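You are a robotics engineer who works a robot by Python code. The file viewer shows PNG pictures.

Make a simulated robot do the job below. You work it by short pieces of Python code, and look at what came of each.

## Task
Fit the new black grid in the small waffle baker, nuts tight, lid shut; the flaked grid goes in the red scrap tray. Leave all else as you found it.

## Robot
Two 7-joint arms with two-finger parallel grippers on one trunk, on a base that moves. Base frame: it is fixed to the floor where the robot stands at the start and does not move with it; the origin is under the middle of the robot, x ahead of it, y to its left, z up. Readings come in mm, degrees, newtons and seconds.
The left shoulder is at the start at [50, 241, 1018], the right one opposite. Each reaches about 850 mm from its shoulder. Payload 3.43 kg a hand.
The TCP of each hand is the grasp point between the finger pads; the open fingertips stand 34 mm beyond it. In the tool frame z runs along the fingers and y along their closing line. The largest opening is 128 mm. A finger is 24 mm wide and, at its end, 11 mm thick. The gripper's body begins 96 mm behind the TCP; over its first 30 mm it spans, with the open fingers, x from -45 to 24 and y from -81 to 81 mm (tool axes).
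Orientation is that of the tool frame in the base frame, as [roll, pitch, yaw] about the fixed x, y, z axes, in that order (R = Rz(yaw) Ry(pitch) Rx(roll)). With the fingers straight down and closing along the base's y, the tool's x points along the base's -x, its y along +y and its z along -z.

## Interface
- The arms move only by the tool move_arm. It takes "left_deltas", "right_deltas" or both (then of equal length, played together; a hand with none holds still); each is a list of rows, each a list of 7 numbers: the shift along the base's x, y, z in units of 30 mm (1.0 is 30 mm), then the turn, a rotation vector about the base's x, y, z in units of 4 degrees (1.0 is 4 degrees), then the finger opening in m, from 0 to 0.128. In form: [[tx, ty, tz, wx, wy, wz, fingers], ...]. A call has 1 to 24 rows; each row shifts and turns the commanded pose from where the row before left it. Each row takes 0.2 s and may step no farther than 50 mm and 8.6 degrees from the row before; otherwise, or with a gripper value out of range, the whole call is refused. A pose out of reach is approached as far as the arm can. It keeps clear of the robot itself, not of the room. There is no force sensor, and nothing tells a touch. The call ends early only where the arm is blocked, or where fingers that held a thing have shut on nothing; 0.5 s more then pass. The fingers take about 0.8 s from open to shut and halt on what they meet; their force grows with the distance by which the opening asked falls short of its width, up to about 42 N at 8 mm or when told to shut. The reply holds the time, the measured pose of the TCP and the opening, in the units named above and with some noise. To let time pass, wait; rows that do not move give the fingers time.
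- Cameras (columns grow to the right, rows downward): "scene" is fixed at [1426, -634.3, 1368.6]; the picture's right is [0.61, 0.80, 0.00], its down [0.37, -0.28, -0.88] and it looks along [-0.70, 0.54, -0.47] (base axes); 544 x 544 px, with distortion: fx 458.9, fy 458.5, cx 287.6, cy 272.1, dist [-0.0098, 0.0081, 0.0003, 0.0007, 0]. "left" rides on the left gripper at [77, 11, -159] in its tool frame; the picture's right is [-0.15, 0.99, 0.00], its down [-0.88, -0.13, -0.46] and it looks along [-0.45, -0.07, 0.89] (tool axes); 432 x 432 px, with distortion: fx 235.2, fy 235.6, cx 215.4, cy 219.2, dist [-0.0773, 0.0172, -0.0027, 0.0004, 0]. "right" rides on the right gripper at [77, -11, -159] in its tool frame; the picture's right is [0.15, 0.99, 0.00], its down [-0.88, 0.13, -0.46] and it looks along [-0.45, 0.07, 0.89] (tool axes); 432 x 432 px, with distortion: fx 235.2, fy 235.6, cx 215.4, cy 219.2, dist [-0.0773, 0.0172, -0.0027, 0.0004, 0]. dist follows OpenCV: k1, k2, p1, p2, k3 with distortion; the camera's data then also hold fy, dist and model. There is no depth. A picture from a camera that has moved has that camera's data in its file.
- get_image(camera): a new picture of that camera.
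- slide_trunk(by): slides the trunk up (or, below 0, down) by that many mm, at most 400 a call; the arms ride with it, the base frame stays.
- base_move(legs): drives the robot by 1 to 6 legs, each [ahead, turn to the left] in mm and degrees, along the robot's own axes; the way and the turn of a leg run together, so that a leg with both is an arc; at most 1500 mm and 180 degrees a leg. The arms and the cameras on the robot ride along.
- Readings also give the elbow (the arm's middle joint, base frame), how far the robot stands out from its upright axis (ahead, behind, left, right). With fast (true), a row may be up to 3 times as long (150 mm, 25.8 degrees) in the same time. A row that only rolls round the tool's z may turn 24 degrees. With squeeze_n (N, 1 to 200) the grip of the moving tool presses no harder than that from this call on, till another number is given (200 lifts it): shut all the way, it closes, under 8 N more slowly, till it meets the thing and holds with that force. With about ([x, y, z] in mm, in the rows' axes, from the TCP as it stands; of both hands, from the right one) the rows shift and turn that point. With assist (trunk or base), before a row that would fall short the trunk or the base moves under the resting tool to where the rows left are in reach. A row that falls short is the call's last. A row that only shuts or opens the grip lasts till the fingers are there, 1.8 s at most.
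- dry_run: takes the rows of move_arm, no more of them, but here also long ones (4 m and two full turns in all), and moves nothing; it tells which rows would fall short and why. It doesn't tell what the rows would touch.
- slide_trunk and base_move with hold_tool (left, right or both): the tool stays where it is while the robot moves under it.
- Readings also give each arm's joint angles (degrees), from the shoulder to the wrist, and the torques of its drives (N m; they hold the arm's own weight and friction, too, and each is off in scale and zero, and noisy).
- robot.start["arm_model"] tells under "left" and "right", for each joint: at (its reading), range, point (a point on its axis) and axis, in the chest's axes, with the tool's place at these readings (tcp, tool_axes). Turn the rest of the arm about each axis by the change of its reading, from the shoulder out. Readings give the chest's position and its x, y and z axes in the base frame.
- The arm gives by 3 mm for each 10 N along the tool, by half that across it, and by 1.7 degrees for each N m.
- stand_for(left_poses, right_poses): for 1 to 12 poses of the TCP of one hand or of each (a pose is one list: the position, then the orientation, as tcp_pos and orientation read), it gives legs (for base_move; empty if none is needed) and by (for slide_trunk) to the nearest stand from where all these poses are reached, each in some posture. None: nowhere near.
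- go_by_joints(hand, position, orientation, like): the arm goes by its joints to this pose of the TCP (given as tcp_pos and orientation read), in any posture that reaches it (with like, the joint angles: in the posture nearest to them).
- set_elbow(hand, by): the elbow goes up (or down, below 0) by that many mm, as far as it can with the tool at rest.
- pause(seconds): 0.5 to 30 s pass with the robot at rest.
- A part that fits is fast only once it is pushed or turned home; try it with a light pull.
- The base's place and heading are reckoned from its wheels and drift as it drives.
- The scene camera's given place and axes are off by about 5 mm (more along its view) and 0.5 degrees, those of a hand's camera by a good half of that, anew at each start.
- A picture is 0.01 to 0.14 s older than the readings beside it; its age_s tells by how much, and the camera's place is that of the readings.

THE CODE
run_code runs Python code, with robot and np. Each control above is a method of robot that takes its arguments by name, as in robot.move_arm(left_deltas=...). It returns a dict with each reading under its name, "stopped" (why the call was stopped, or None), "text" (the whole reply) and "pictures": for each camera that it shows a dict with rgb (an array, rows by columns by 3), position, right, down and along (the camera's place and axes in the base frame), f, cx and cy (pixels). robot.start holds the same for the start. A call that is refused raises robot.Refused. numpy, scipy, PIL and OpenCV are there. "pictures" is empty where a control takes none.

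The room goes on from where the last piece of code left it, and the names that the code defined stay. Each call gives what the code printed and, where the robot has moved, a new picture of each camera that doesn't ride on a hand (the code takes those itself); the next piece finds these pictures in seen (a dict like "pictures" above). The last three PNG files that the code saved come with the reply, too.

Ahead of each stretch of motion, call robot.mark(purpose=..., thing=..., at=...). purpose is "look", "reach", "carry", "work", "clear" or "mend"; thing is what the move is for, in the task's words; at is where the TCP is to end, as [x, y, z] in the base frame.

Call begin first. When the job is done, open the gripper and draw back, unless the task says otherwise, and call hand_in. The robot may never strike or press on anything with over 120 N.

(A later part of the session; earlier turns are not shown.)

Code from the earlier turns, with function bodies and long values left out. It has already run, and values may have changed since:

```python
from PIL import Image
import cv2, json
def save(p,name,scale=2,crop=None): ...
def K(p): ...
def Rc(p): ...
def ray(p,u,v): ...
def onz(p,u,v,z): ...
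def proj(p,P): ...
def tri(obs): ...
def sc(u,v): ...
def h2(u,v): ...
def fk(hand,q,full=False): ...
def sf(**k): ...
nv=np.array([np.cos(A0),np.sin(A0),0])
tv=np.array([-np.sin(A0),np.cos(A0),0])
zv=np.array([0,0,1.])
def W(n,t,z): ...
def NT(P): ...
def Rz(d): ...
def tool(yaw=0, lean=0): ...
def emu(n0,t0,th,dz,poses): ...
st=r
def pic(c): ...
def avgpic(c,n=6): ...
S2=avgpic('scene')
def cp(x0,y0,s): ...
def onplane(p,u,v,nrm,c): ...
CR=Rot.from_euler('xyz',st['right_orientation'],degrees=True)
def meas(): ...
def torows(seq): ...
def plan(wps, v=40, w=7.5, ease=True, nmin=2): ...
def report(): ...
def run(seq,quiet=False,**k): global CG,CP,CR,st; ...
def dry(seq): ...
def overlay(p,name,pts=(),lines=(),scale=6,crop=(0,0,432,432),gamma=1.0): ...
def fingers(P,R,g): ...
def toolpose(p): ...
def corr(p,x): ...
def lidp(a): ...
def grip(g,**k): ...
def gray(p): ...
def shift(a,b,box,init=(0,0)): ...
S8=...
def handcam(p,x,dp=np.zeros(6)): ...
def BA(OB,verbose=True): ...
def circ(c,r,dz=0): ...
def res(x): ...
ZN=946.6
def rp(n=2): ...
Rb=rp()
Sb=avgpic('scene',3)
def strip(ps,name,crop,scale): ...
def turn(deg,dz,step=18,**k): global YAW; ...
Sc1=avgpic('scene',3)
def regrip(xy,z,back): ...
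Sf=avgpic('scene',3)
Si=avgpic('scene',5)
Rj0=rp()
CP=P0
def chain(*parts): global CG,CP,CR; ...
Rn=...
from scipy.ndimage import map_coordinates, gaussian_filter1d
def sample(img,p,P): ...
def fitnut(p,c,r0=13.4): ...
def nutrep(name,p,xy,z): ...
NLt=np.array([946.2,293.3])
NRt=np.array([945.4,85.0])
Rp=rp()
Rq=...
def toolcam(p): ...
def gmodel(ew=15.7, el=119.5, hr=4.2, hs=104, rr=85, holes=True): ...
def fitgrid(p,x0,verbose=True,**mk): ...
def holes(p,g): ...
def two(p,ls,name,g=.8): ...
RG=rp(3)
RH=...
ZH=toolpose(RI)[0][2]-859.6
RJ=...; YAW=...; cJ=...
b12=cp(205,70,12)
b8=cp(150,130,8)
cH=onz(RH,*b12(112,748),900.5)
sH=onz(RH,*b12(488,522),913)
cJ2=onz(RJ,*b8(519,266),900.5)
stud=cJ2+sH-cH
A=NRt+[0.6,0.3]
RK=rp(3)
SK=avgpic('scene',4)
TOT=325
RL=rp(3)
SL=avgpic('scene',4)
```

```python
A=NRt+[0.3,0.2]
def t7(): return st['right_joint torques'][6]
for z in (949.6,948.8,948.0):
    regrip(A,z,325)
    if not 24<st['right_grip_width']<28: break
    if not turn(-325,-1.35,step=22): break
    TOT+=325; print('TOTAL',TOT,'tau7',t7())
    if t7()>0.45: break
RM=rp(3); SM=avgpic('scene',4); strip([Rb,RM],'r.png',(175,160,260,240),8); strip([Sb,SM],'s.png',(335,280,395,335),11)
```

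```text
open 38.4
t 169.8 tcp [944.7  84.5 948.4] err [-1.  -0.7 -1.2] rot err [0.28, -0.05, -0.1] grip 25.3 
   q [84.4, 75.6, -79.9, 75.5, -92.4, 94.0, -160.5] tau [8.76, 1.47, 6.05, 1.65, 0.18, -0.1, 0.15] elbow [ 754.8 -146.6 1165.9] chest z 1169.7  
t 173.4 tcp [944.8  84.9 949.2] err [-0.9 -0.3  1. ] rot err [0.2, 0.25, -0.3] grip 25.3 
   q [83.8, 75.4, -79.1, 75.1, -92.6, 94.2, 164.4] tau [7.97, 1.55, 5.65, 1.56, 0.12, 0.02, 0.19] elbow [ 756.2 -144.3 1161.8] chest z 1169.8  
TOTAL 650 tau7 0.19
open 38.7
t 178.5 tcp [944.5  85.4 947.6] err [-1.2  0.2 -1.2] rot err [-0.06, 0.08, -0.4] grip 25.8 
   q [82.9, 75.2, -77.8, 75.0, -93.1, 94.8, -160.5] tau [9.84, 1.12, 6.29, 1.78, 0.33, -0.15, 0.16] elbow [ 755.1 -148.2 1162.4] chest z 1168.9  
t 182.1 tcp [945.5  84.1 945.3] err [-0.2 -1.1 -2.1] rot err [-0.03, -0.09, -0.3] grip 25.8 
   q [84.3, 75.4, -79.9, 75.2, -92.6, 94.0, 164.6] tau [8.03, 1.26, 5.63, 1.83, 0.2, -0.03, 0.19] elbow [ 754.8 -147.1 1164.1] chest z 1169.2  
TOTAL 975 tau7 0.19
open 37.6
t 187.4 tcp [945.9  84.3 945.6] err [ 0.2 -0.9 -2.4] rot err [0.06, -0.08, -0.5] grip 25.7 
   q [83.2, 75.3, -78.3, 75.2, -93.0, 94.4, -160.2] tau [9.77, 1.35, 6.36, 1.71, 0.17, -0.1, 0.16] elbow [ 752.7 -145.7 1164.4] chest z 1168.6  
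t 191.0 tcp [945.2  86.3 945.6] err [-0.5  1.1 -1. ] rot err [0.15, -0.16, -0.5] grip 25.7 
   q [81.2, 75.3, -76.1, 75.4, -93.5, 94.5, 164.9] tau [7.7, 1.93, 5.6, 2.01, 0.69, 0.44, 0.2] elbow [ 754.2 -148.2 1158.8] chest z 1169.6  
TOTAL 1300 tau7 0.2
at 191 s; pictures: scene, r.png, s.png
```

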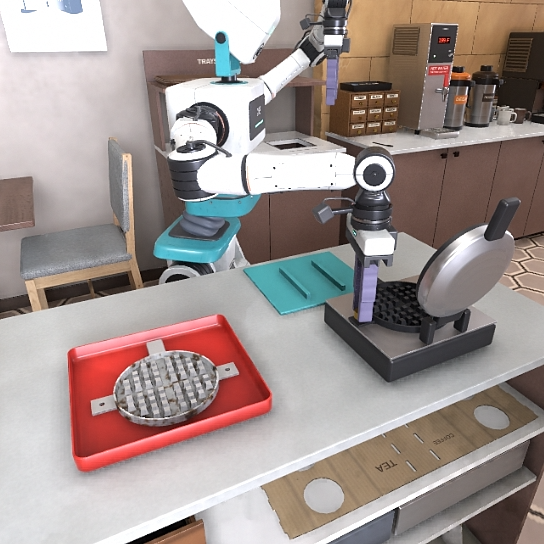

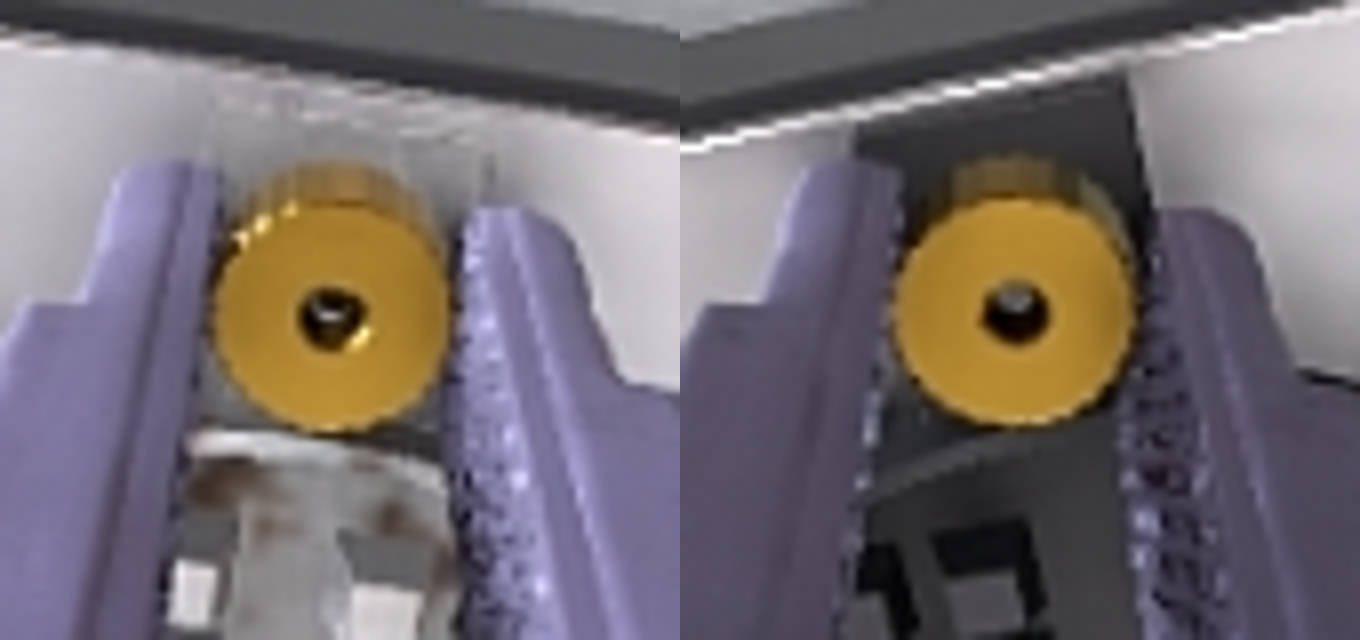

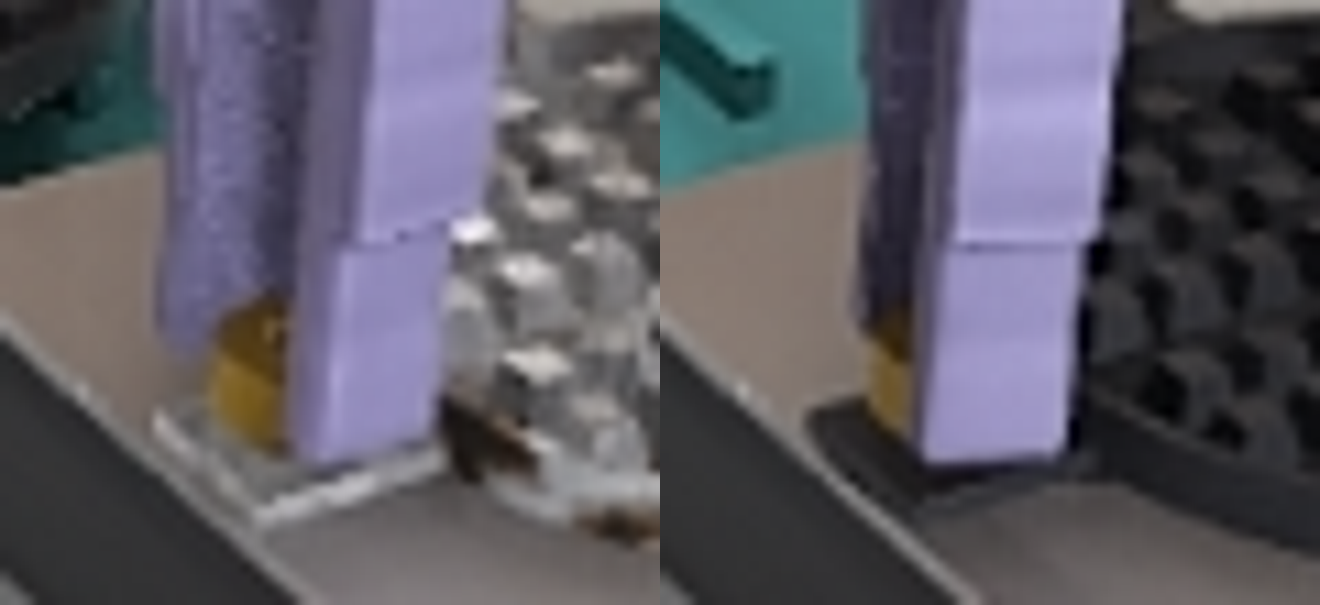

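```python
regrip(A,948.0,300)
turn(-100,-0.4,step=18); TOT+=100; print('TOTAL',TOT,'tau7',t7())
while t7()<0.5 and YAW>-270:
    if not turn(-20,-0.08,step=10): break
    TOT+=20; print('TOTAL',TOT,'tau7',t7())
RM=rp(3); SM=avgpic('scene',4); strip([Rb,RM],'r.png',(175,160,260,240),8); strip([Sc1,SM],'s.png',(335,280,395,335),11); print(YAW,shift(S2,SM,(318,296,340,335)))
```

```text
open 37.8
t 196.0 tcp [944.   86.  947.1] err [-1.7  0.8 -0.9] rot err [0.1, 0.02, -0.3] grip 25.9 
   q [83.4, 75.5, -78.8, 75.4, -92.7, 94.1, -135.4] tau [9.43, 1.27, 6.51, 2.33, 0.55, 0.07, 0.21] elbow [ 752.8 -145.9 1161.8] chest z 1167.7  
t 197.8 tcp [943.8  86.  946.8] err [-1.9  0.8 -0.8] rot err [-0.1, -0.2, -0.7] grip 25.9 
   q [83.8, 75.5, -79.2, 75.6, -93.0, 94.2, -34.7] tau [8.91, 0.36, 6.59, 2.13, 0.58, 0.06, 0.19] elbow [ 752.8 -145.9 1161.8] chest z 1166.8  
TOTAL 1400 tau7 0.19
t 199.1 tcp [943.8  86.  946.8] err [-1.9  0.8 -0.7] rot err [-0.2, -0.25, -0.4] grip 25.9 
   q [83.2, 75.4, -78.3, 75.5, -93.2, 94.5, -15.1] tau [10.7, 1.77, 7.37, 1.24, -0.07, -0.21, 0.07] elbow [ 756.1 -148.3 1160.4] chest z 1166.8  
TOTAL 1420 tau7 0.07
t 200.1 tcp [943.7  86.1 946.7] err [-2.   0.9 -0.7] rot err [-0.21, -0.09, -0.3] grip 25.8 
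   q [85.3, 75.4, -81.0, 75.5, -92.5, 94.1, 4.9] tau [10.11, 0.51, 7.52, 1.65, 0.31, 0.05, 0.25] elbow [ 752.2 -145.  1163. ] chest z 1166.6  
TOTAL 1440 tau7 0.25
t 201.0 tcp [943.7  86.1 946.7] err [-2.   0.9 -0.7] rot err [-0.27, 0.07, 0.0] grip 25.9 
   q [84.6, 75.3, -80.2, 75.3, -92.7, 94.3, 24.5] tau [10.42, 1.2, 7.58, 0.82, -0.02, -0.12, 0.36] elbow [ 752.5 -144.4 1162.7] chest z 1166.6  
TOTAL 1460 tau7 0.36
t 201.9 tcp [944.2  86.1 947. ] err [-1.5  0.9 -0.3] rot err [0.12, -0.08, -0.1] grip 25.6 
   q [83.9, 75.4, -79.2, 75.3, -92.7, 94.3, 44.5] tau [10.51, 1.19, 7.48, 1.11, 0.03, -0.18, 0.18] elbow [ 752.2 -144.6 1160.4] chest z 1166.6  
TOTAL 1480 tau7 0.18
t 202.9 tcp [943.8  86.1 947.1] err [-1.9  0.9 -0.1] rot err [0.0, -0.0, 0.6] grip 25.5 
   q [83.3, 75.3, -78.4, 75.3, -93.0, 94.6, 63.8] tau [10.23, 1.82, 7.64, 0.61, 0.04, -0.28, 0.74] elbow [ 753.6 -145.5 1159. ] chest z 1166.6  
TOTAL 1500 tau7 0.74
-190 [-0.24, 0.02, 0.9]
at 203 s; pictures: scene, r.png, s.png
```

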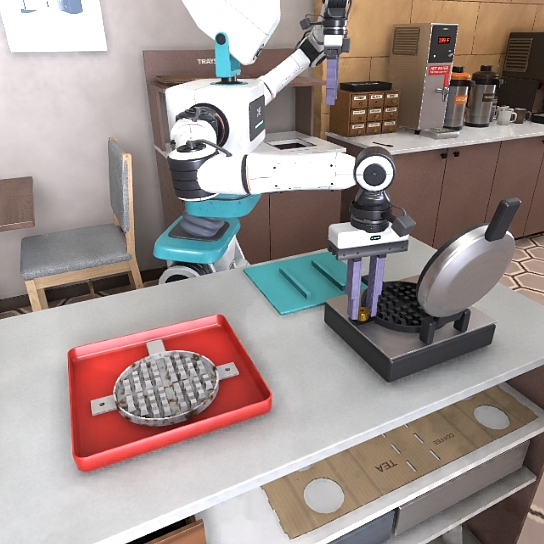

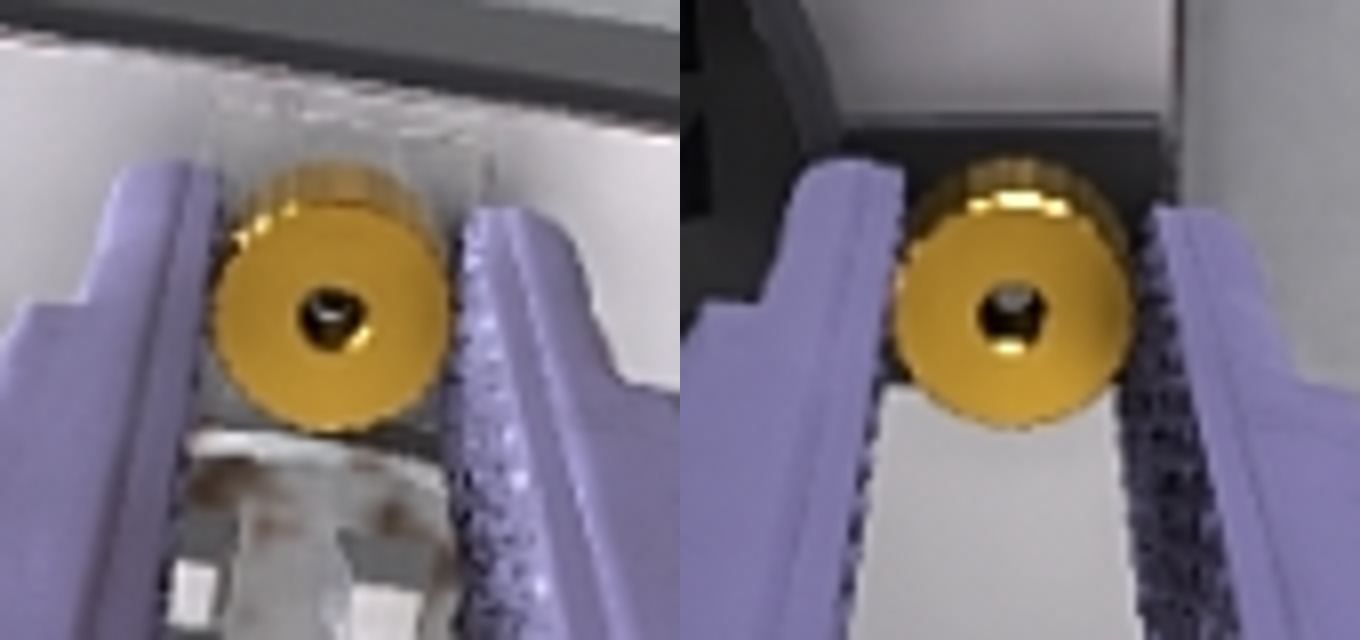

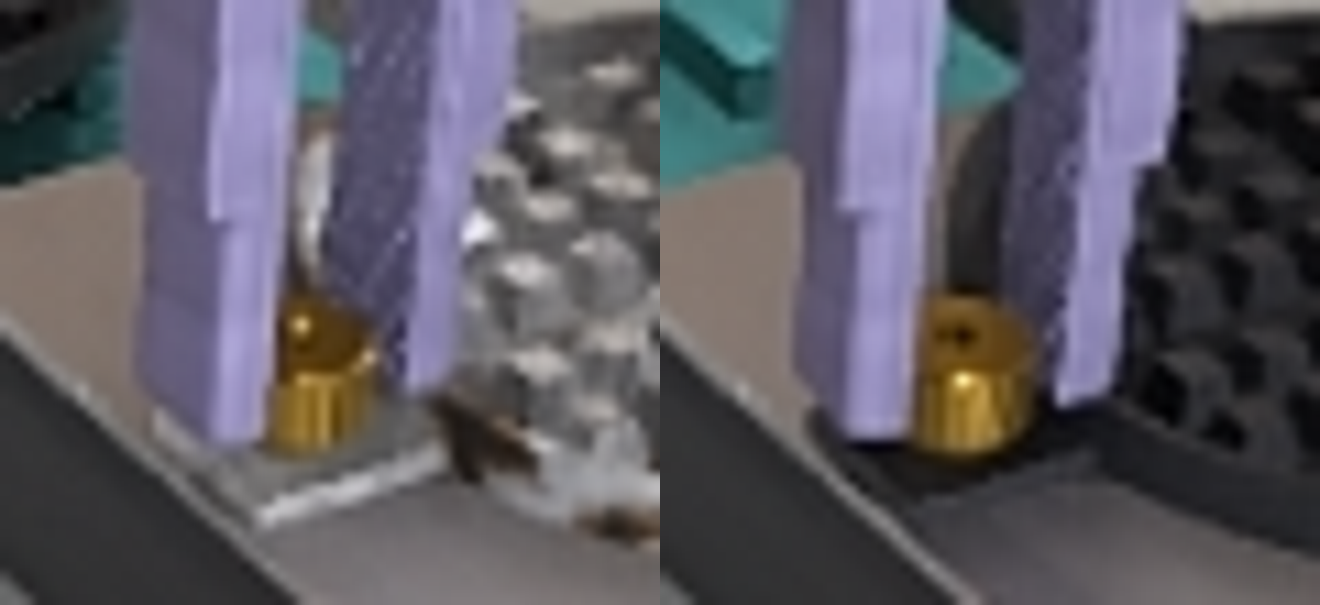

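```python
def snug(degs):
    global YAW
    ok=run([(CP,tool(YAW-a),0) for a in degs]); YAW-=degs[-1]; return ok
snug([4,8,11,13,14.2,15]); print('tau7',t7())
RN=rp(3); SN=avgpic('scene',4); strip([RM,RN],'r.png',(190,170,245,225),12); print(shift(SM,SN,(380,350,500,385)),shift(S2,SN,(380,350,500,385)))
```

```text
t 204.7 tcp [943.8  86.1 947.4] err [-1.9  0.9  0.2] rot err [0.0, 0.0, -0.1] grip 26.0 
   q [85.4, 75.4, -81.3, 75.2, -92.2, 93.9, 79.4] tau [9.82, 0.76, 6.33, 0.81, -0.08, 0.02, 0.38] elbow [ 754.2 -146.4 1163.4] chest z 1168.8  
tau7 0.38
[0.02, -0.01, 1.0] [-0.02, -0.05, 1.0]
at 205 s; pictures: scene, r.png
```

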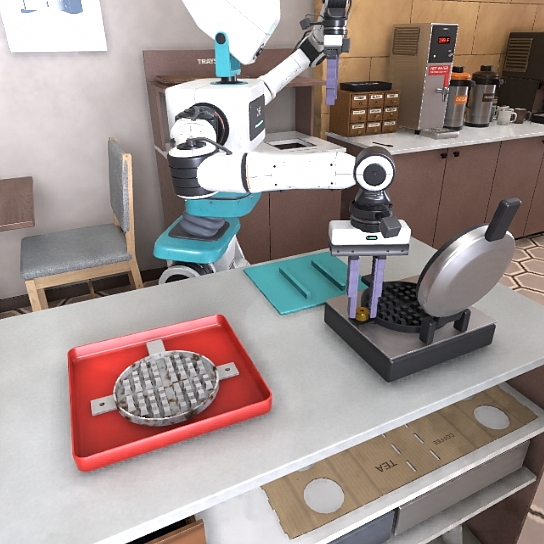

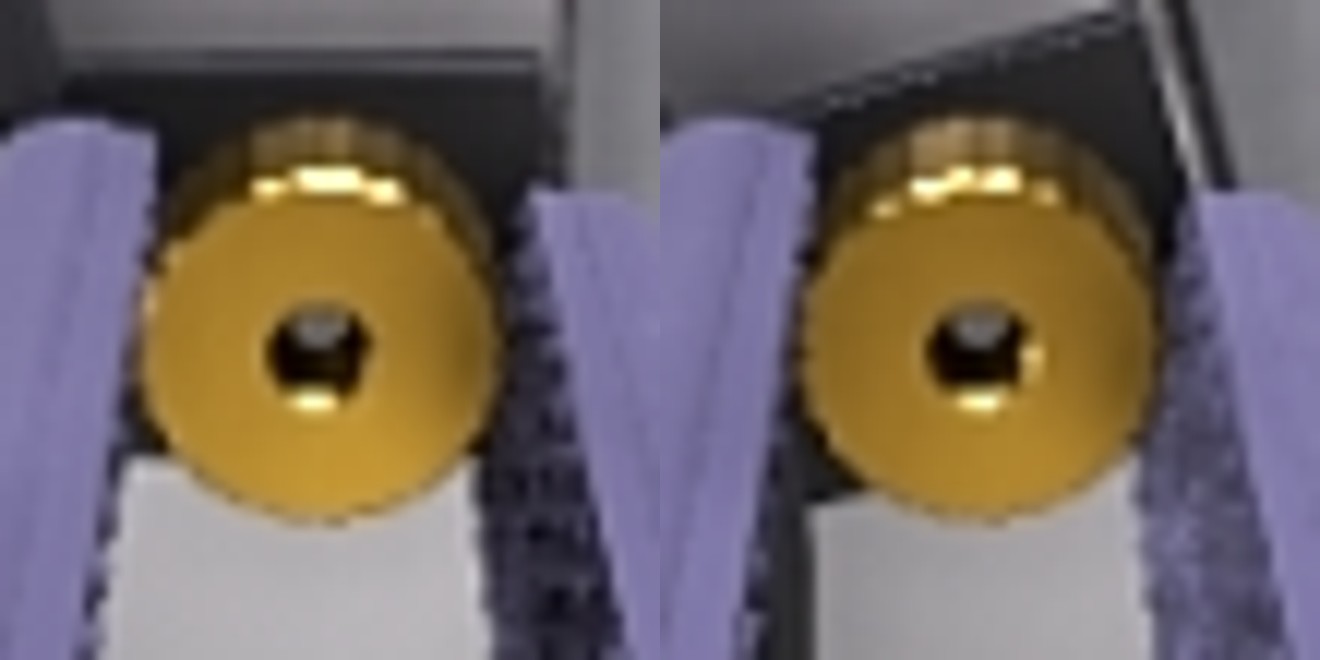

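```python
def unwrap(p,z0=920.7):
    c,r=fitnut(p,W(*NRt,z0)); an=np.radians(np.linspace(-100,50,600)); zz=np.linspace(0.5,-13,60)
    P=c+np.stack([13*np.cos(an)[None]+0*zz[:,None],13*np.sin(an)[None]+0*zz[:,None],zz[:,None]+0*an[None]],-1)
    return np.stack([sample(p['rgb'][...,k].astype(float),p,P) for k in range(3)],-1)
RN=rp(8)
u=np.vstack([unwrap(RM),unwrap(RN)]); Image.fromarray(np.clip(u*1.6,0,255).astype(np.uint8)).resize((1200,360)).save('r.png')
strip([S2,SM,SN],'s.png',(350,302,376,328),18)
```

```text
at 205 s; pictures: r.png, s.png
```

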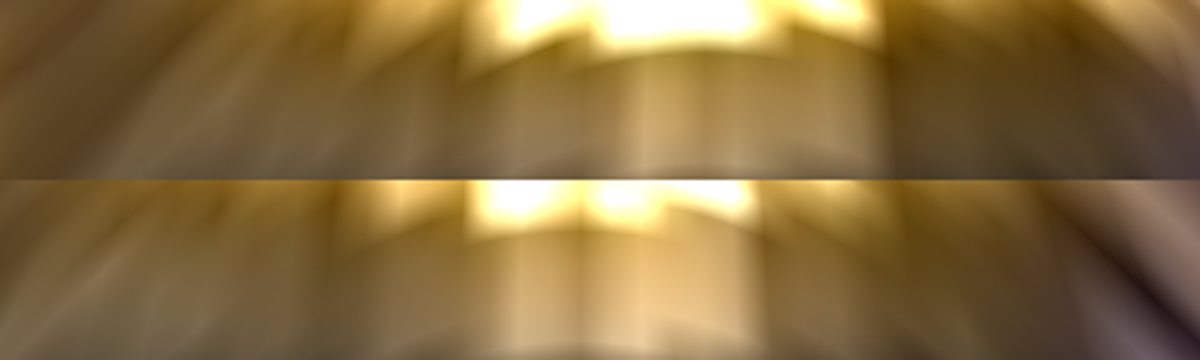

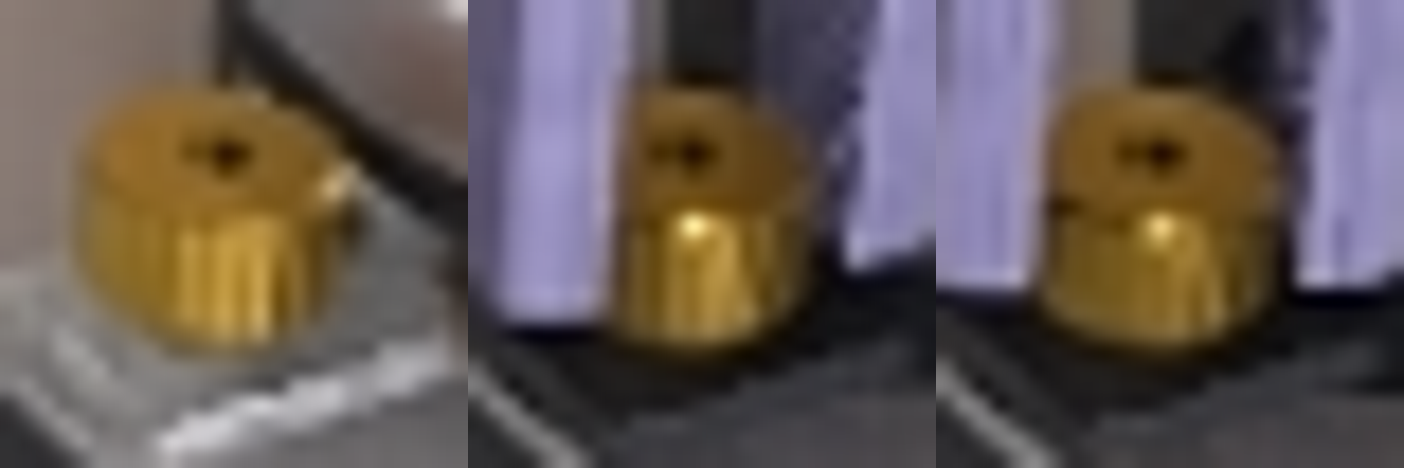

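```python
snug([3,5.5,7]); print('tau7',t7()); SO=avgpic('scene',4); strip([SM,SN,SO],'s.png',(350,302,376,328),18)
```

```text
t 205.6 tcp [943.7  86.2 947.4] err [-2.   1.   0.2] rot err [0.0, -0.0, -0.1] grip 25.5 
   q [85.2, 75.5, -81.0, 75.3, -92.2, 93.9, 86.4] tau [9.48, 1.53, 6.54, 1.38, -0.09, -0.04, 0.25] elbow [ 754.3 -147.8 1162.7] chest z 1168.7  
tau7 0.25
at 206 s; pictures: scene, s.png
```

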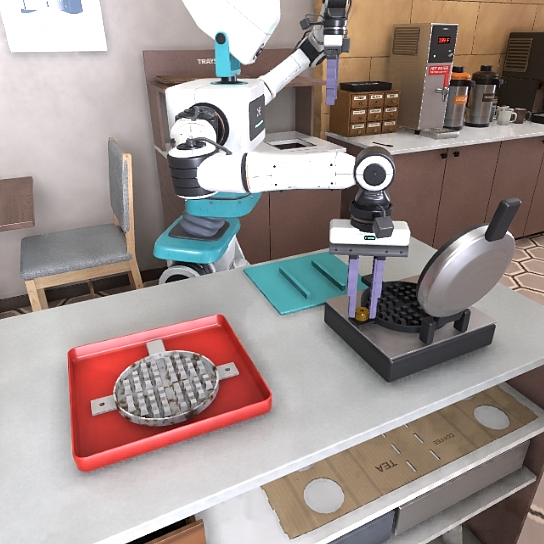

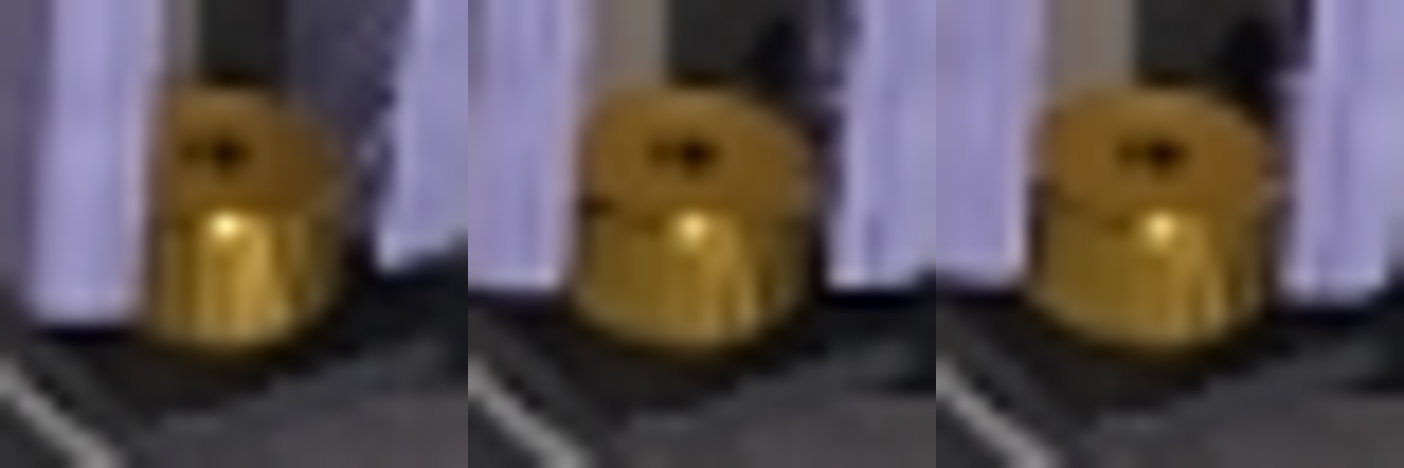

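```python
robot.mark(purpose='clear',thing='right-hand nut',at=W(*NRt,980).tolist())
run([(CP,CR,42)]*2)
PL=np.array([862.0,361.9])
seq=plan([(W(*A,972),tool(YAW+3),42),(W(930,140,995),tool(-190),42),(W(872,330,980),tool(-135),42),(W(862,360,945),tool(-122),42),(W(*PL,912),tool(-120),42)],w=8)
print(len(seq))
if dry(seq):
    robot.mark(purpose='reach',thing='left-hand nut',at=W(*PL,884).tolist())
    run(seq); YAW=-120; RP=rp(4); c=nutrep('RP',RP,PL,859.6); overlay(RP,'r.png',lines=[circ(W(946,293,913),2.2)],scale=3,crop=(0,0,432,290),gamma=.8)
    SP=avgpic('scene',4); strip([S8,SP],'s.png',(335,290,395,340),11)
    overlay(RG,'r2.png',lines=[circ(W(946,293,913),2.2)],scale=14,crop=(55,0,125,75))
```

```text
t 206.3 tcp [943.6  86.1 947.4] err [-2.1  0.9  0.2] rot err [0.0, -0.0, -0.5] grip 42.5 
   q [85.1, 75.5, -80.9, 75.3, -92.2, 93.9, 86.7] tau [9.54, 1.5, 6.46, 1.24, -0.06, -0.11, 0.17] elbow [ 754.3 -147.8 1162.7] chest z 1168.7  
14
every row is in reach
t 209.5 tcp [858.8 360.7 911.8] err [-3.2 -1.2 -0.2] rot err [-0.01, -0.22, -0.5] grip 42.5 
   q [84.7, 30.6, -81.5, 45.4, -97.6, 90.9, 9.5] tau [16.15, 0.44, 4.74, 1.42, -0.09, -0.22, 0.11] elbow [ 731.3   90.1 1147.8] chest z 1168.8  
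RP nut [861.22, 360.97, 859.6] r 12.65 in tool [1.37, 1.78, 52.21]
at 210 s; pictures: scene, r.png, s.png, r2.png
```

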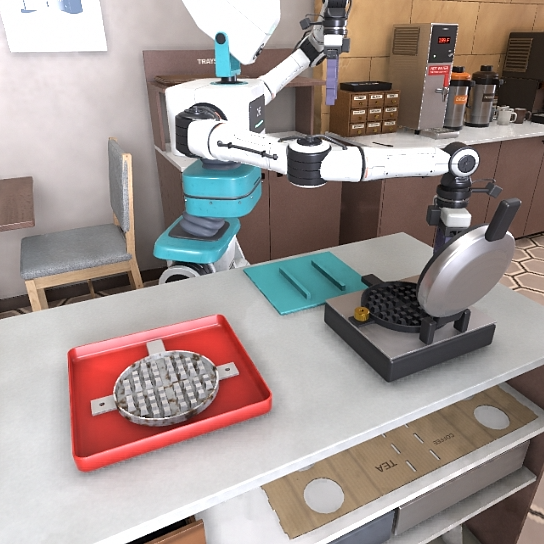

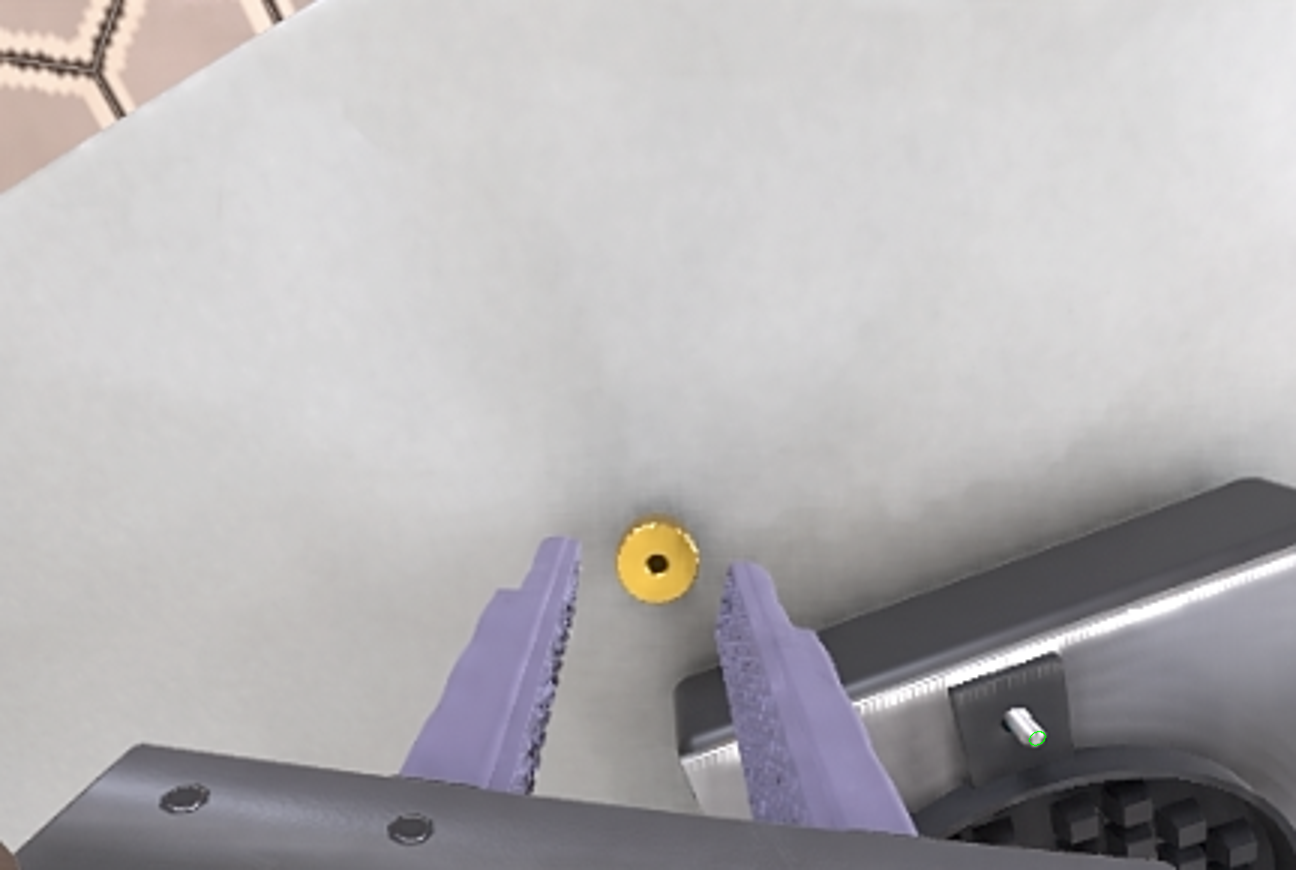

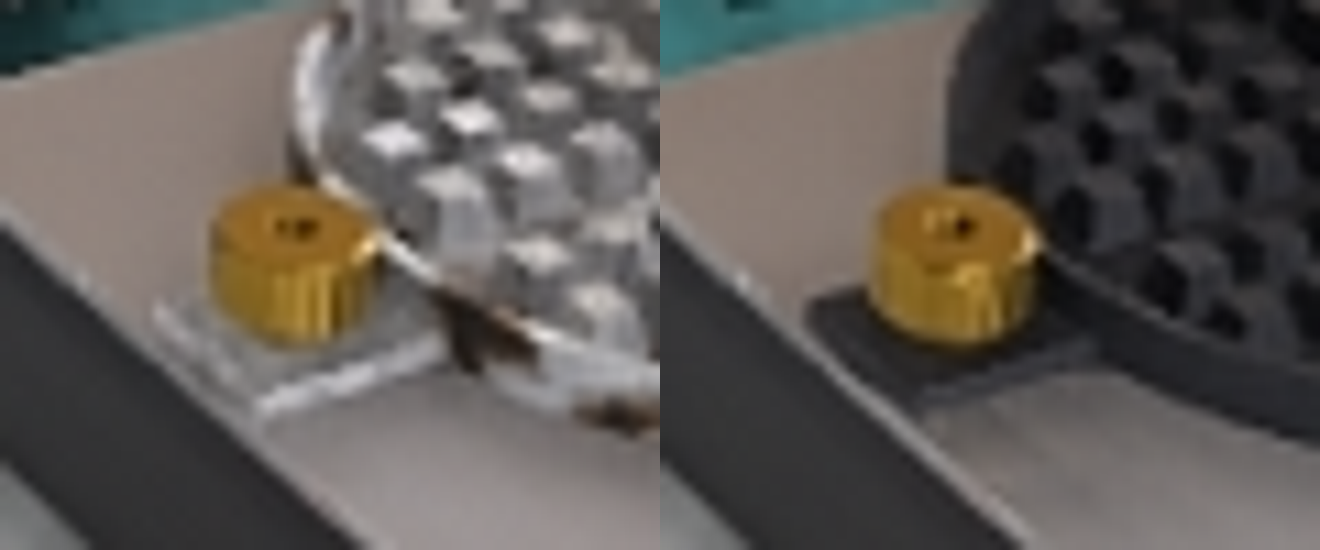

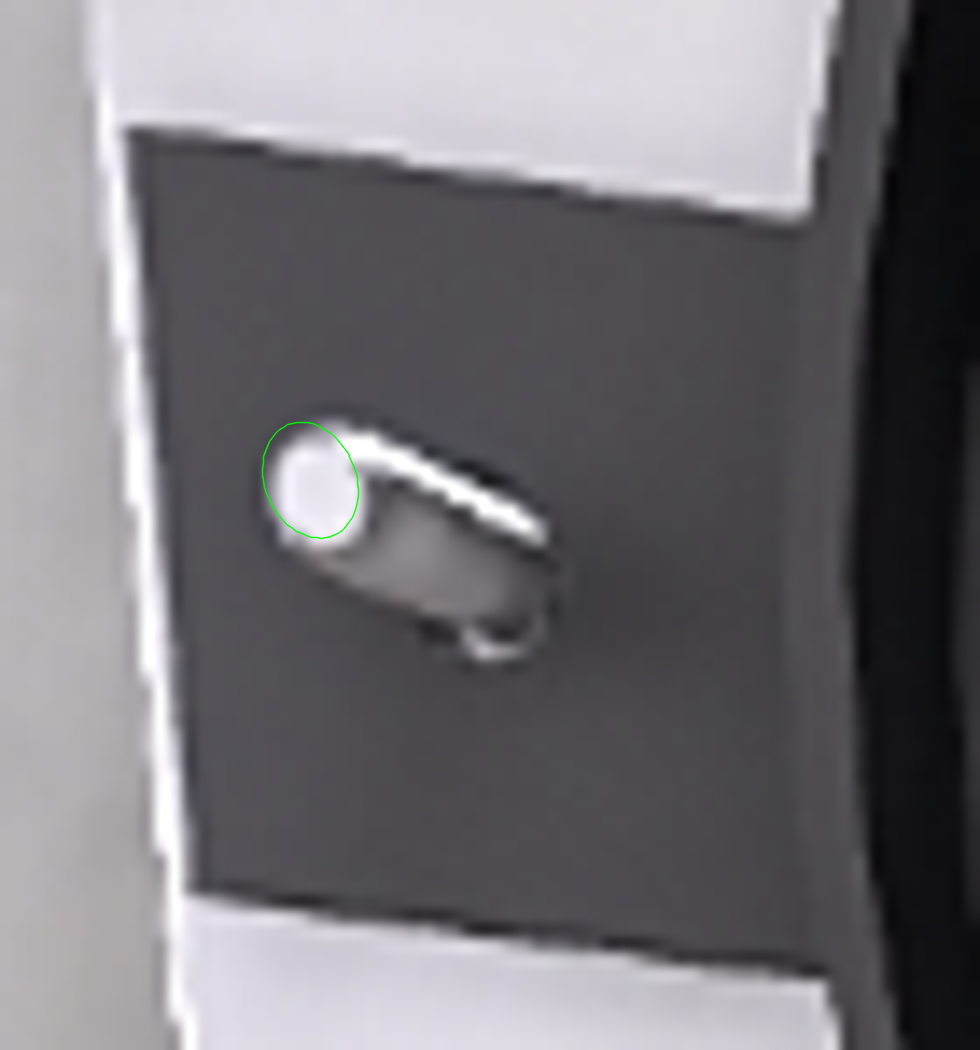

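```python
B=PL+[2.3,0.1]
run(plan([(W(*B,884),tool(YAW),38)],v=15)); RQ=rp(2); c=nutrep('RQ',RQ,PL,859.6); P,R=toolpose(RQ); e=R.inv().apply(c-P)
if abs(e[0])<1.3 and abs(e[1])<3:
    grip(0); RQ=rp(3); c=nutrep('RQ',RQ,PL,859.6); ZH=toolpose(RQ)[0][2]-859.6
    if 24<st['right_grip_width']<28:
        AL=np.array([947.6,293.5])
        seq=plan([(W(*B,915),tool(-110),0),(W(872,354,968),tool(-70),0),(W(935,303,980),tool(5),0),(W(*AL,962),tool(31),0)],v=25,w=8)
        print(len(seq))
        if dry(seq):
            robot.mark(purpose='carry',thing='left-hand nut',at=W(*AL,950).tolist())
            run(seq); YAW=31; RR=rp(4); cR=nutrep('RR',RR,NLt,toolpose(RR)[0][2]-ZH)
            c14=cp(55,0,14); E1,E2,E3=[onz(RG,*c14(*uv),900.5) for uv in ((828,977),(189,895),(125,128))]; sG=onz(RG,*c14(318,487),913); print(NT(E1),NT(E2),NT(E3),NT(sG))
            overlay(RR,'r.png',lines=[np.array([E1,E2,E3])],scale=10,crop=(165,145,275,245),gamma=.8)
```

```text
t 210.8 tcp [862.5 362.2 883.8] err [-1.8  0.2 -0.2] rot err [-0.01, -0.22, -0.4] grip 39.5 
   q [82.2, 29.5, -81.8, 42.6, -98.0, 87.8, 7.9] tau [16.43, 1.51, 4.43, 2.09, -0.1, -0.24, 0.18] elbow [ 728.8   93.3 1133.9] chest z 1168.7  
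RQ nut [861.07, 361.91, 859.6] r 12.70 in tool [-1.02, -1.13, 24.19]
t 211.5 tcp [863.4 362.2 884. ] err [-0.9  0.2  0. ] rot err [-0.01, -0.22, -0.5] grip 25.9 
   q [82.3, 29.5, -81.8, 42.7, -98.0, 87.9, 8.0] tau [16.62, 0.88, 4.49, 1.66, -0.04, -0.13, 0.13] elbow [ 729.6   93.6 1135.5] chest z 1168.7  
RQ nut [862.66, 361.9, 859.6] r 12.70 in tool [-0.67, -0.56, 24.4]
21
every row is in reach
t 216.2 tcp [947.  294.2 960.3] err [-0.6  0.7 -1.7] rot err [-0.14, 0.03, -0.5] grip 25.9 
   q [91.4, 32.6, -83.9, 27.4, -95.6, 94.3, -161.1] tau [16.13, 0.57, 2.89, 1.87, -0.12, -0.15, 0.17] elbow [ 738.    77.4 1179.1] chest z 1168.7  
RR nut [947.82, 293.78, 935.9] r 12.83 in tool [-0.59, -0.73, 24.4]
[929.3 274.4 900.5] [929.4 307.4 900.5] [961.  307.2 900.5] [945.8 292.7 913. ]
at 216 s; pictures: scene, r.png
```

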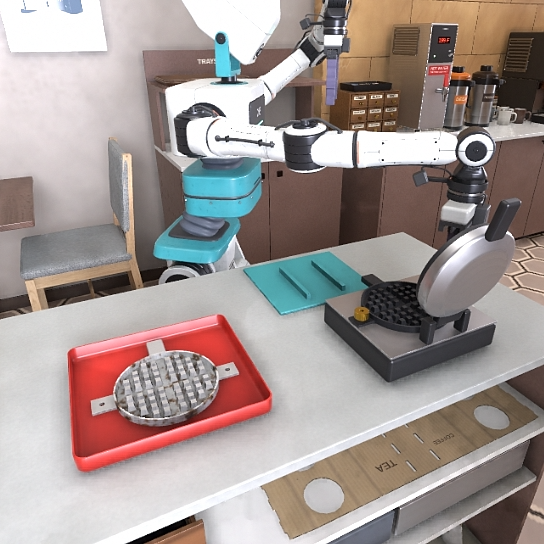

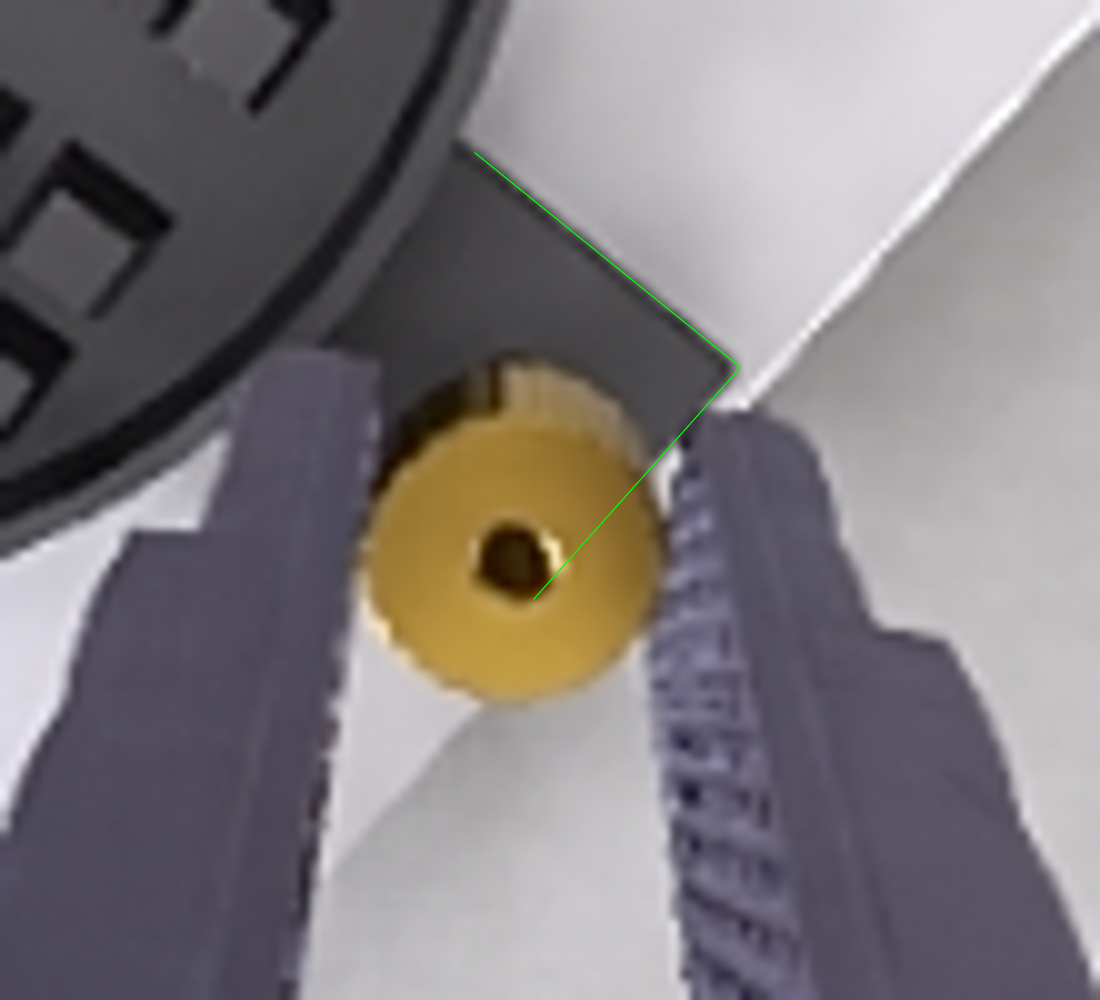

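```python
cr=onz(RR,*cp(165,145,10)(728,378),900.5); stud=cr+sG-E2; df=NT(stud-cR); print(NT(stud),df)
AL=AL+np.clip(df[:2],-1.5,1.5)
run([(W(*AL,z),tool(YAW),0) for z in (960.5,957.5,954)])
if meas()[0][2]-CP[2]<1.5:
    run([(W(*AL,z),tool(YAW),0) for z in (952,950,948.9)])
RS=rp(3); nutrep('RS',RS,NLt,toolpose(RS)[0][2]-ZH)
strip([RR,RS],'r.png',(175,160,260,240),8)
```

```text
[947.3 292.5 913. ] [ -0.5  -1.3 -22.9]
t 216.9 tcp [945.4 291.6 959.3] err [-1.7 -0.6  5.3] rot err [0.12, -0.4, -0.7] grip 25.9 
   q [91.0, 33.7, -83.8, 29.6, -95.6, 93.8, -160.0] tau [9.75, 0.1, 2.0, 1.87, 0.22, 0.1, 0.2] elbow [ 739.2   74.2 1174. ] chest z 1168.5  
RS nut [946.48, 291.41, 934.9] r 12.83 in tool [-0.64, -0.69, 24.41]
at 217 s; pictures: scene, r.png
```

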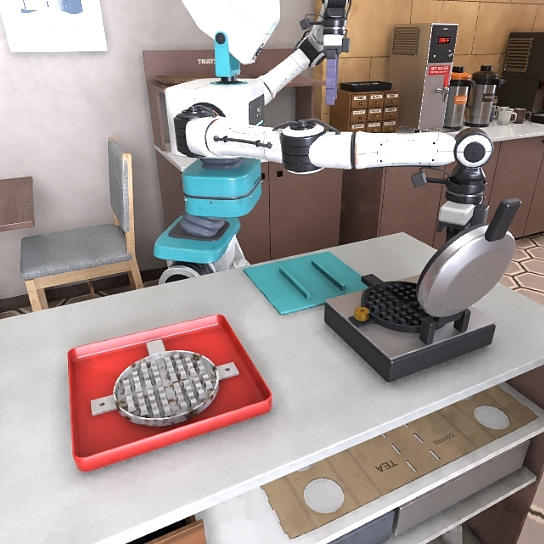

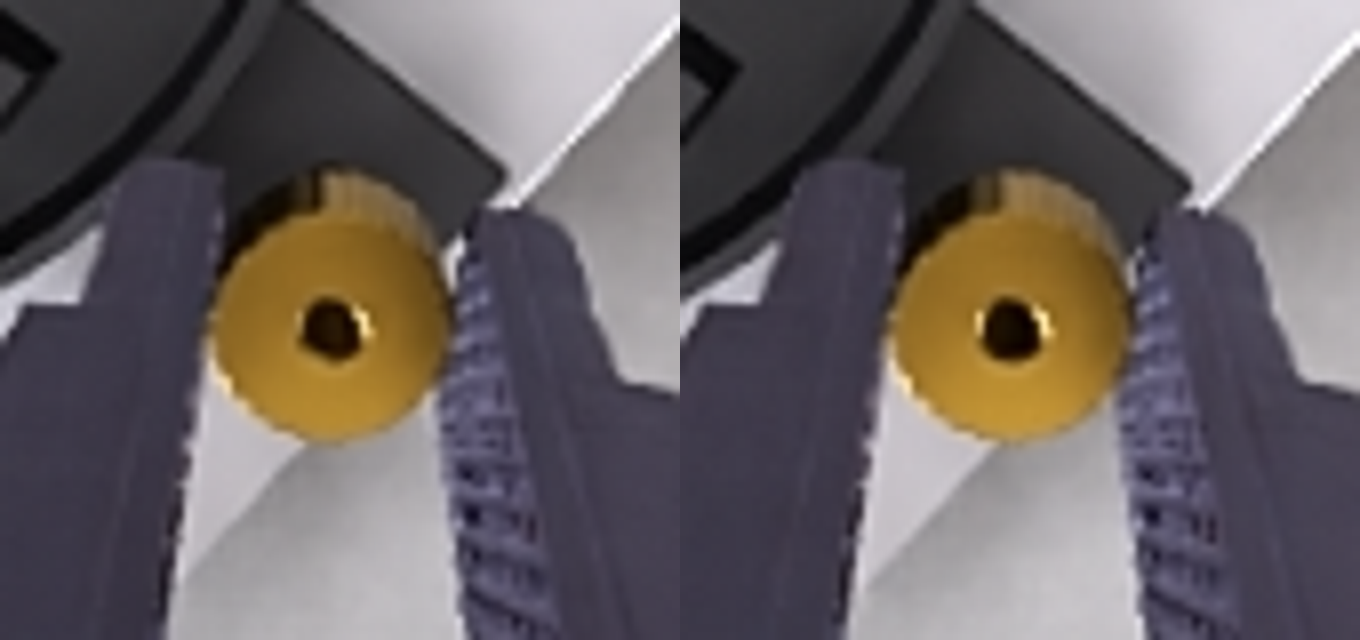

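```python
def ortho(p,z,n0,n1,t0,t1,s=8,mark=()):
    nn=np.arange(n1,n0,-1/s); tt=np.arange(t1,t0,-1/s); P=nn[:,None,None]*nv+tt[None,:,None]*tv+z*zv
    uv=proj(p,P.reshape(-1,3)).reshape(len(nn),len(tt),2).astype(np.float32); im=cv2.remap(p['rgb'],uv[...,0],uv[...,1],cv2.INTER_CUBIC)
    for n in range(int(np.ceil(n0/10))*10,int(n1),10): cv2.line(im,(0,int((n1-n)*s)),(12,int((n1-n)*s)),(255,0,0),1); cv2.putText(im,str(n),(14,int((n1-n)*s)+4),0,.4,(255,0,0))
    for t in range(int(np.ceil(t0/10))*10,int(t1),10): cv2.line(im,(int((t1-t)*s),0),(int((t1-t)*s),12),(255,0,0),1); cv2.putText(im,str(t),(int((t1-t)*s)-12,24),0,.4,(255,0,0))
    for m in mark: m=NT(m); cv2.drawMarker(im,(int((t1-m[1])*s),int((n1-m[0])*s)),(0,255,0),0,30,1)
    return im
def edge(p,z,axis,c,span,rng=3,sign=0):
    rr=np.linspace(c-rng,c+rng,61); ss=np.linspace(*span,25); P=np.array([[W(r,s,z) if axis=='n' else W(s,r,z) for r in rr] for s in ss])
    pr=sample(gray(p),p,P).mean(0); g=gaussian_filter1d(pr,2,order=1); g=abs(g) if sign==0 else g*sign; g=np.clip(g-.5*g.max(),0,None); return round(float((g*rr).sum()/g.sum()),2)
for n,p in (('RG',RG),('RR',RR),('RS',RS)):
    print(n,'ear front (bottom edge)',edge(p,895.5,'n',930,(285,303),sign=-1),'ear end',edge(p,900.5,'t',307.5,(931.5,934.5),sign=1),'plate front',edge(p,895.5,'n',849,(285,305)),'plate left',edge(p,895.5,'t',311.5,(905,925),sign=-1))
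for n,p,z in (('Rn',Rn,920.7),('Rp',Rp,920.7),('Rq',Rq,930.7),('RS',RS,934.9)):
    c=nutrep(n,p,NLt,z); print('   plate front',edge(p,895.5,'n',849,(285,305))-NT(c)[0],'plate left',edge(p,895.5,'t',311.5,(890,905),sign=-1)-NT(c)[1])
cS=fitnut(RS,W(*NLt,934.9))[0]
Image.fromarray(np.hstack([ortho(RS,895.5,840,970,265,320,7,[cS]),ortho(Rp,895.5,840,970,265,320,7,[fitnut(Rp,W(*NLt,920.7))[0]]),ortho(RG,895.5,840,970,265,320,7,[sG])])).save('r.png')
```

```text
RG ear front (bottom edge) 929.43 ear end 307.4 plate front 848.87 plate left 311.73
RR ear front (bottom edge) 930.01 ear end 307.66 plate front 849.22 plate left 312.31
RS ear front (bottom edge) 929.49 ear end 306.12 plate front 848.52 plate left 311.03
Rn nut [946.44, 293.53, 920.7] r 12.95 in tool [-1.85, -0.23, 53.1]
   plate front -96.32379782823693 plate left 19.761679118448058
Rp nut [945.74, 292.9, 920.7] r 12.82 in tool [-0.1, -0.33, 26.2]
   plate front -97.30311492913472 plate left 19.636818418889902
Rq nut [944.4, 293.06, 930.7] r 12.81 in tool [0.72, -0.64, 23.1]
   plate front -95.6519993336019 plate left 19.29911752854281
RS nut [946.48, 291.41, 934.9] r 12.83 in tool [-0.64, -0.69, 24.41]
   plate front -97.96239783675276 plate left 19.749424888822602
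at 217 s; pictures: r.png
```

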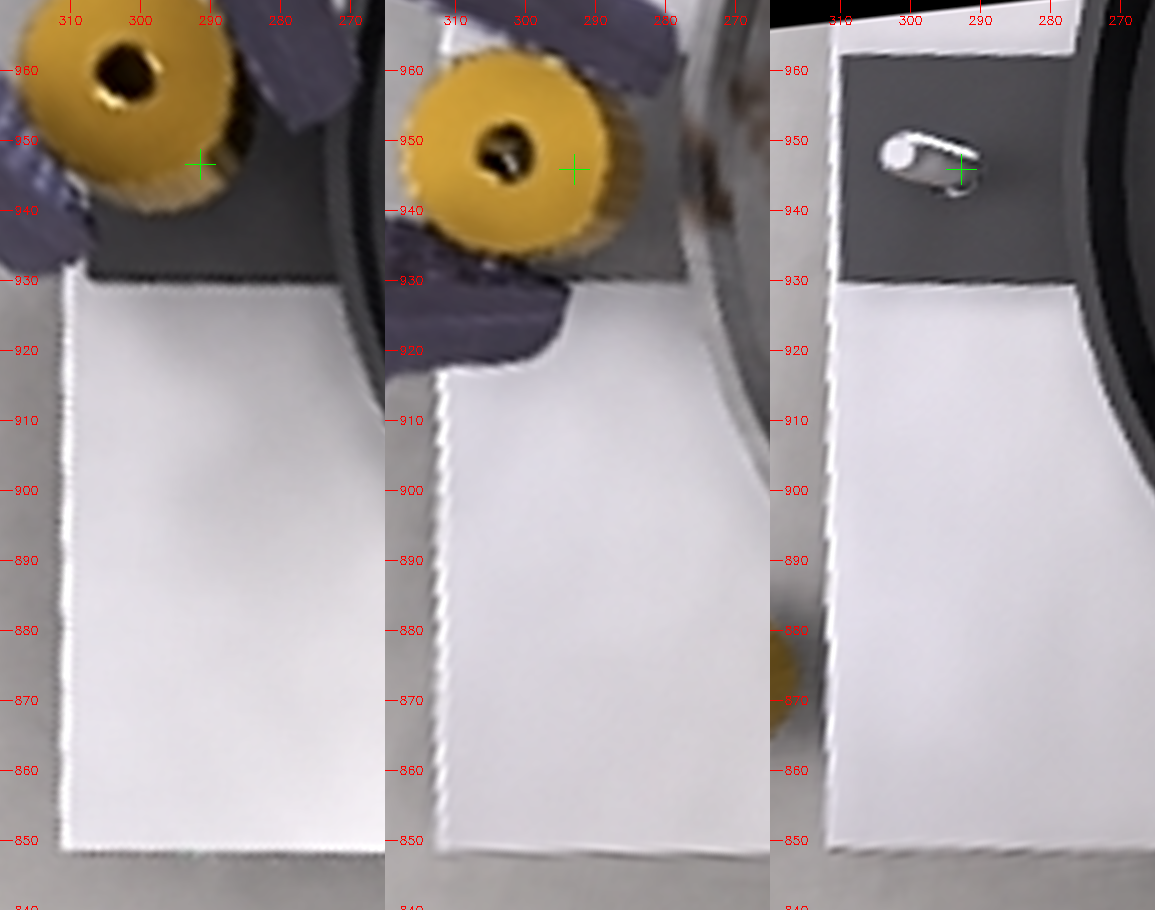

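```python
AL=np.array([945.9,292.6])
robot.mark(purpose='mend',thing='left-hand nut',at=W(*AL,950).tolist())
run([(W(946.6,292.4,959.5),tool(YAW),0),(W(*AL,960),tool(YAW),0),(W(*AL,958),tool(YAW),0),(W(*AL,955.5),tool(YAW),0)])
if meas()[0][2]-CP[2]<1.5 and st['right_joint torques'][0]>14:
    run([(W(*AL,z),tool(YAW),0) for z in (952.5,950,948.9)])
RS=rp(3); c=nutrep('RS',RS,NLt,toolpose(RS)[0][2]-ZH); p=RS
print(NT(c)[0]-edge(p,895.5,'n',930,(285,303),sign=-1),edge(p,900.5,'t',307.5,(931.5,934.5),sign=1)-NT(c)[1],NT(c)[0]-edge(p,895.5,'n',849,(285,305)),edge(p,895.5,'t',311.5,(890,905),sign=-1)-NT(c)[1])
strip([RR,RS],'r.png',(175,160,260,240),8)
```

```text
t 218.0 tcp [946.  292.3 954.7] err [ 0.1 -0.3 -0.8] rot err [-0.14, 0.04, -0.7] grip 25.9 
   q [90.6, 33.8, -83.8, 30.0, -95.5, 93.9, -159.6] tau [16.23, 0.54, 3.69, 1.64, -0.02, -0.19, 0.15] elbow [ 740.8   73.8 1173.2] chest z 1167.7  
t 218.6 tcp [944.3 292.  951.5] err [-1.6 -0.6  2.6] rot err [-0.09, -0.05, -0.3] grip 25.9 
   q [90.2, 34.1, -83.8, 30.4, -95.4, 93.4, -159.8] tau [13.35, -0.2, 3.01, 1.93, 0.11, -0.91, 0.15] elbow [ 740.2   74.5 1172.4] chest z 1167.7  
RS nut [945.16, 291.7, 927.1] r 12.81 in tool [-0.56, -0.67, 24.4]
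14.806780429326295 13.125141946343376 95.90678042932632 20.395141946343415
at 219 s; pictures: scene, r.png
```

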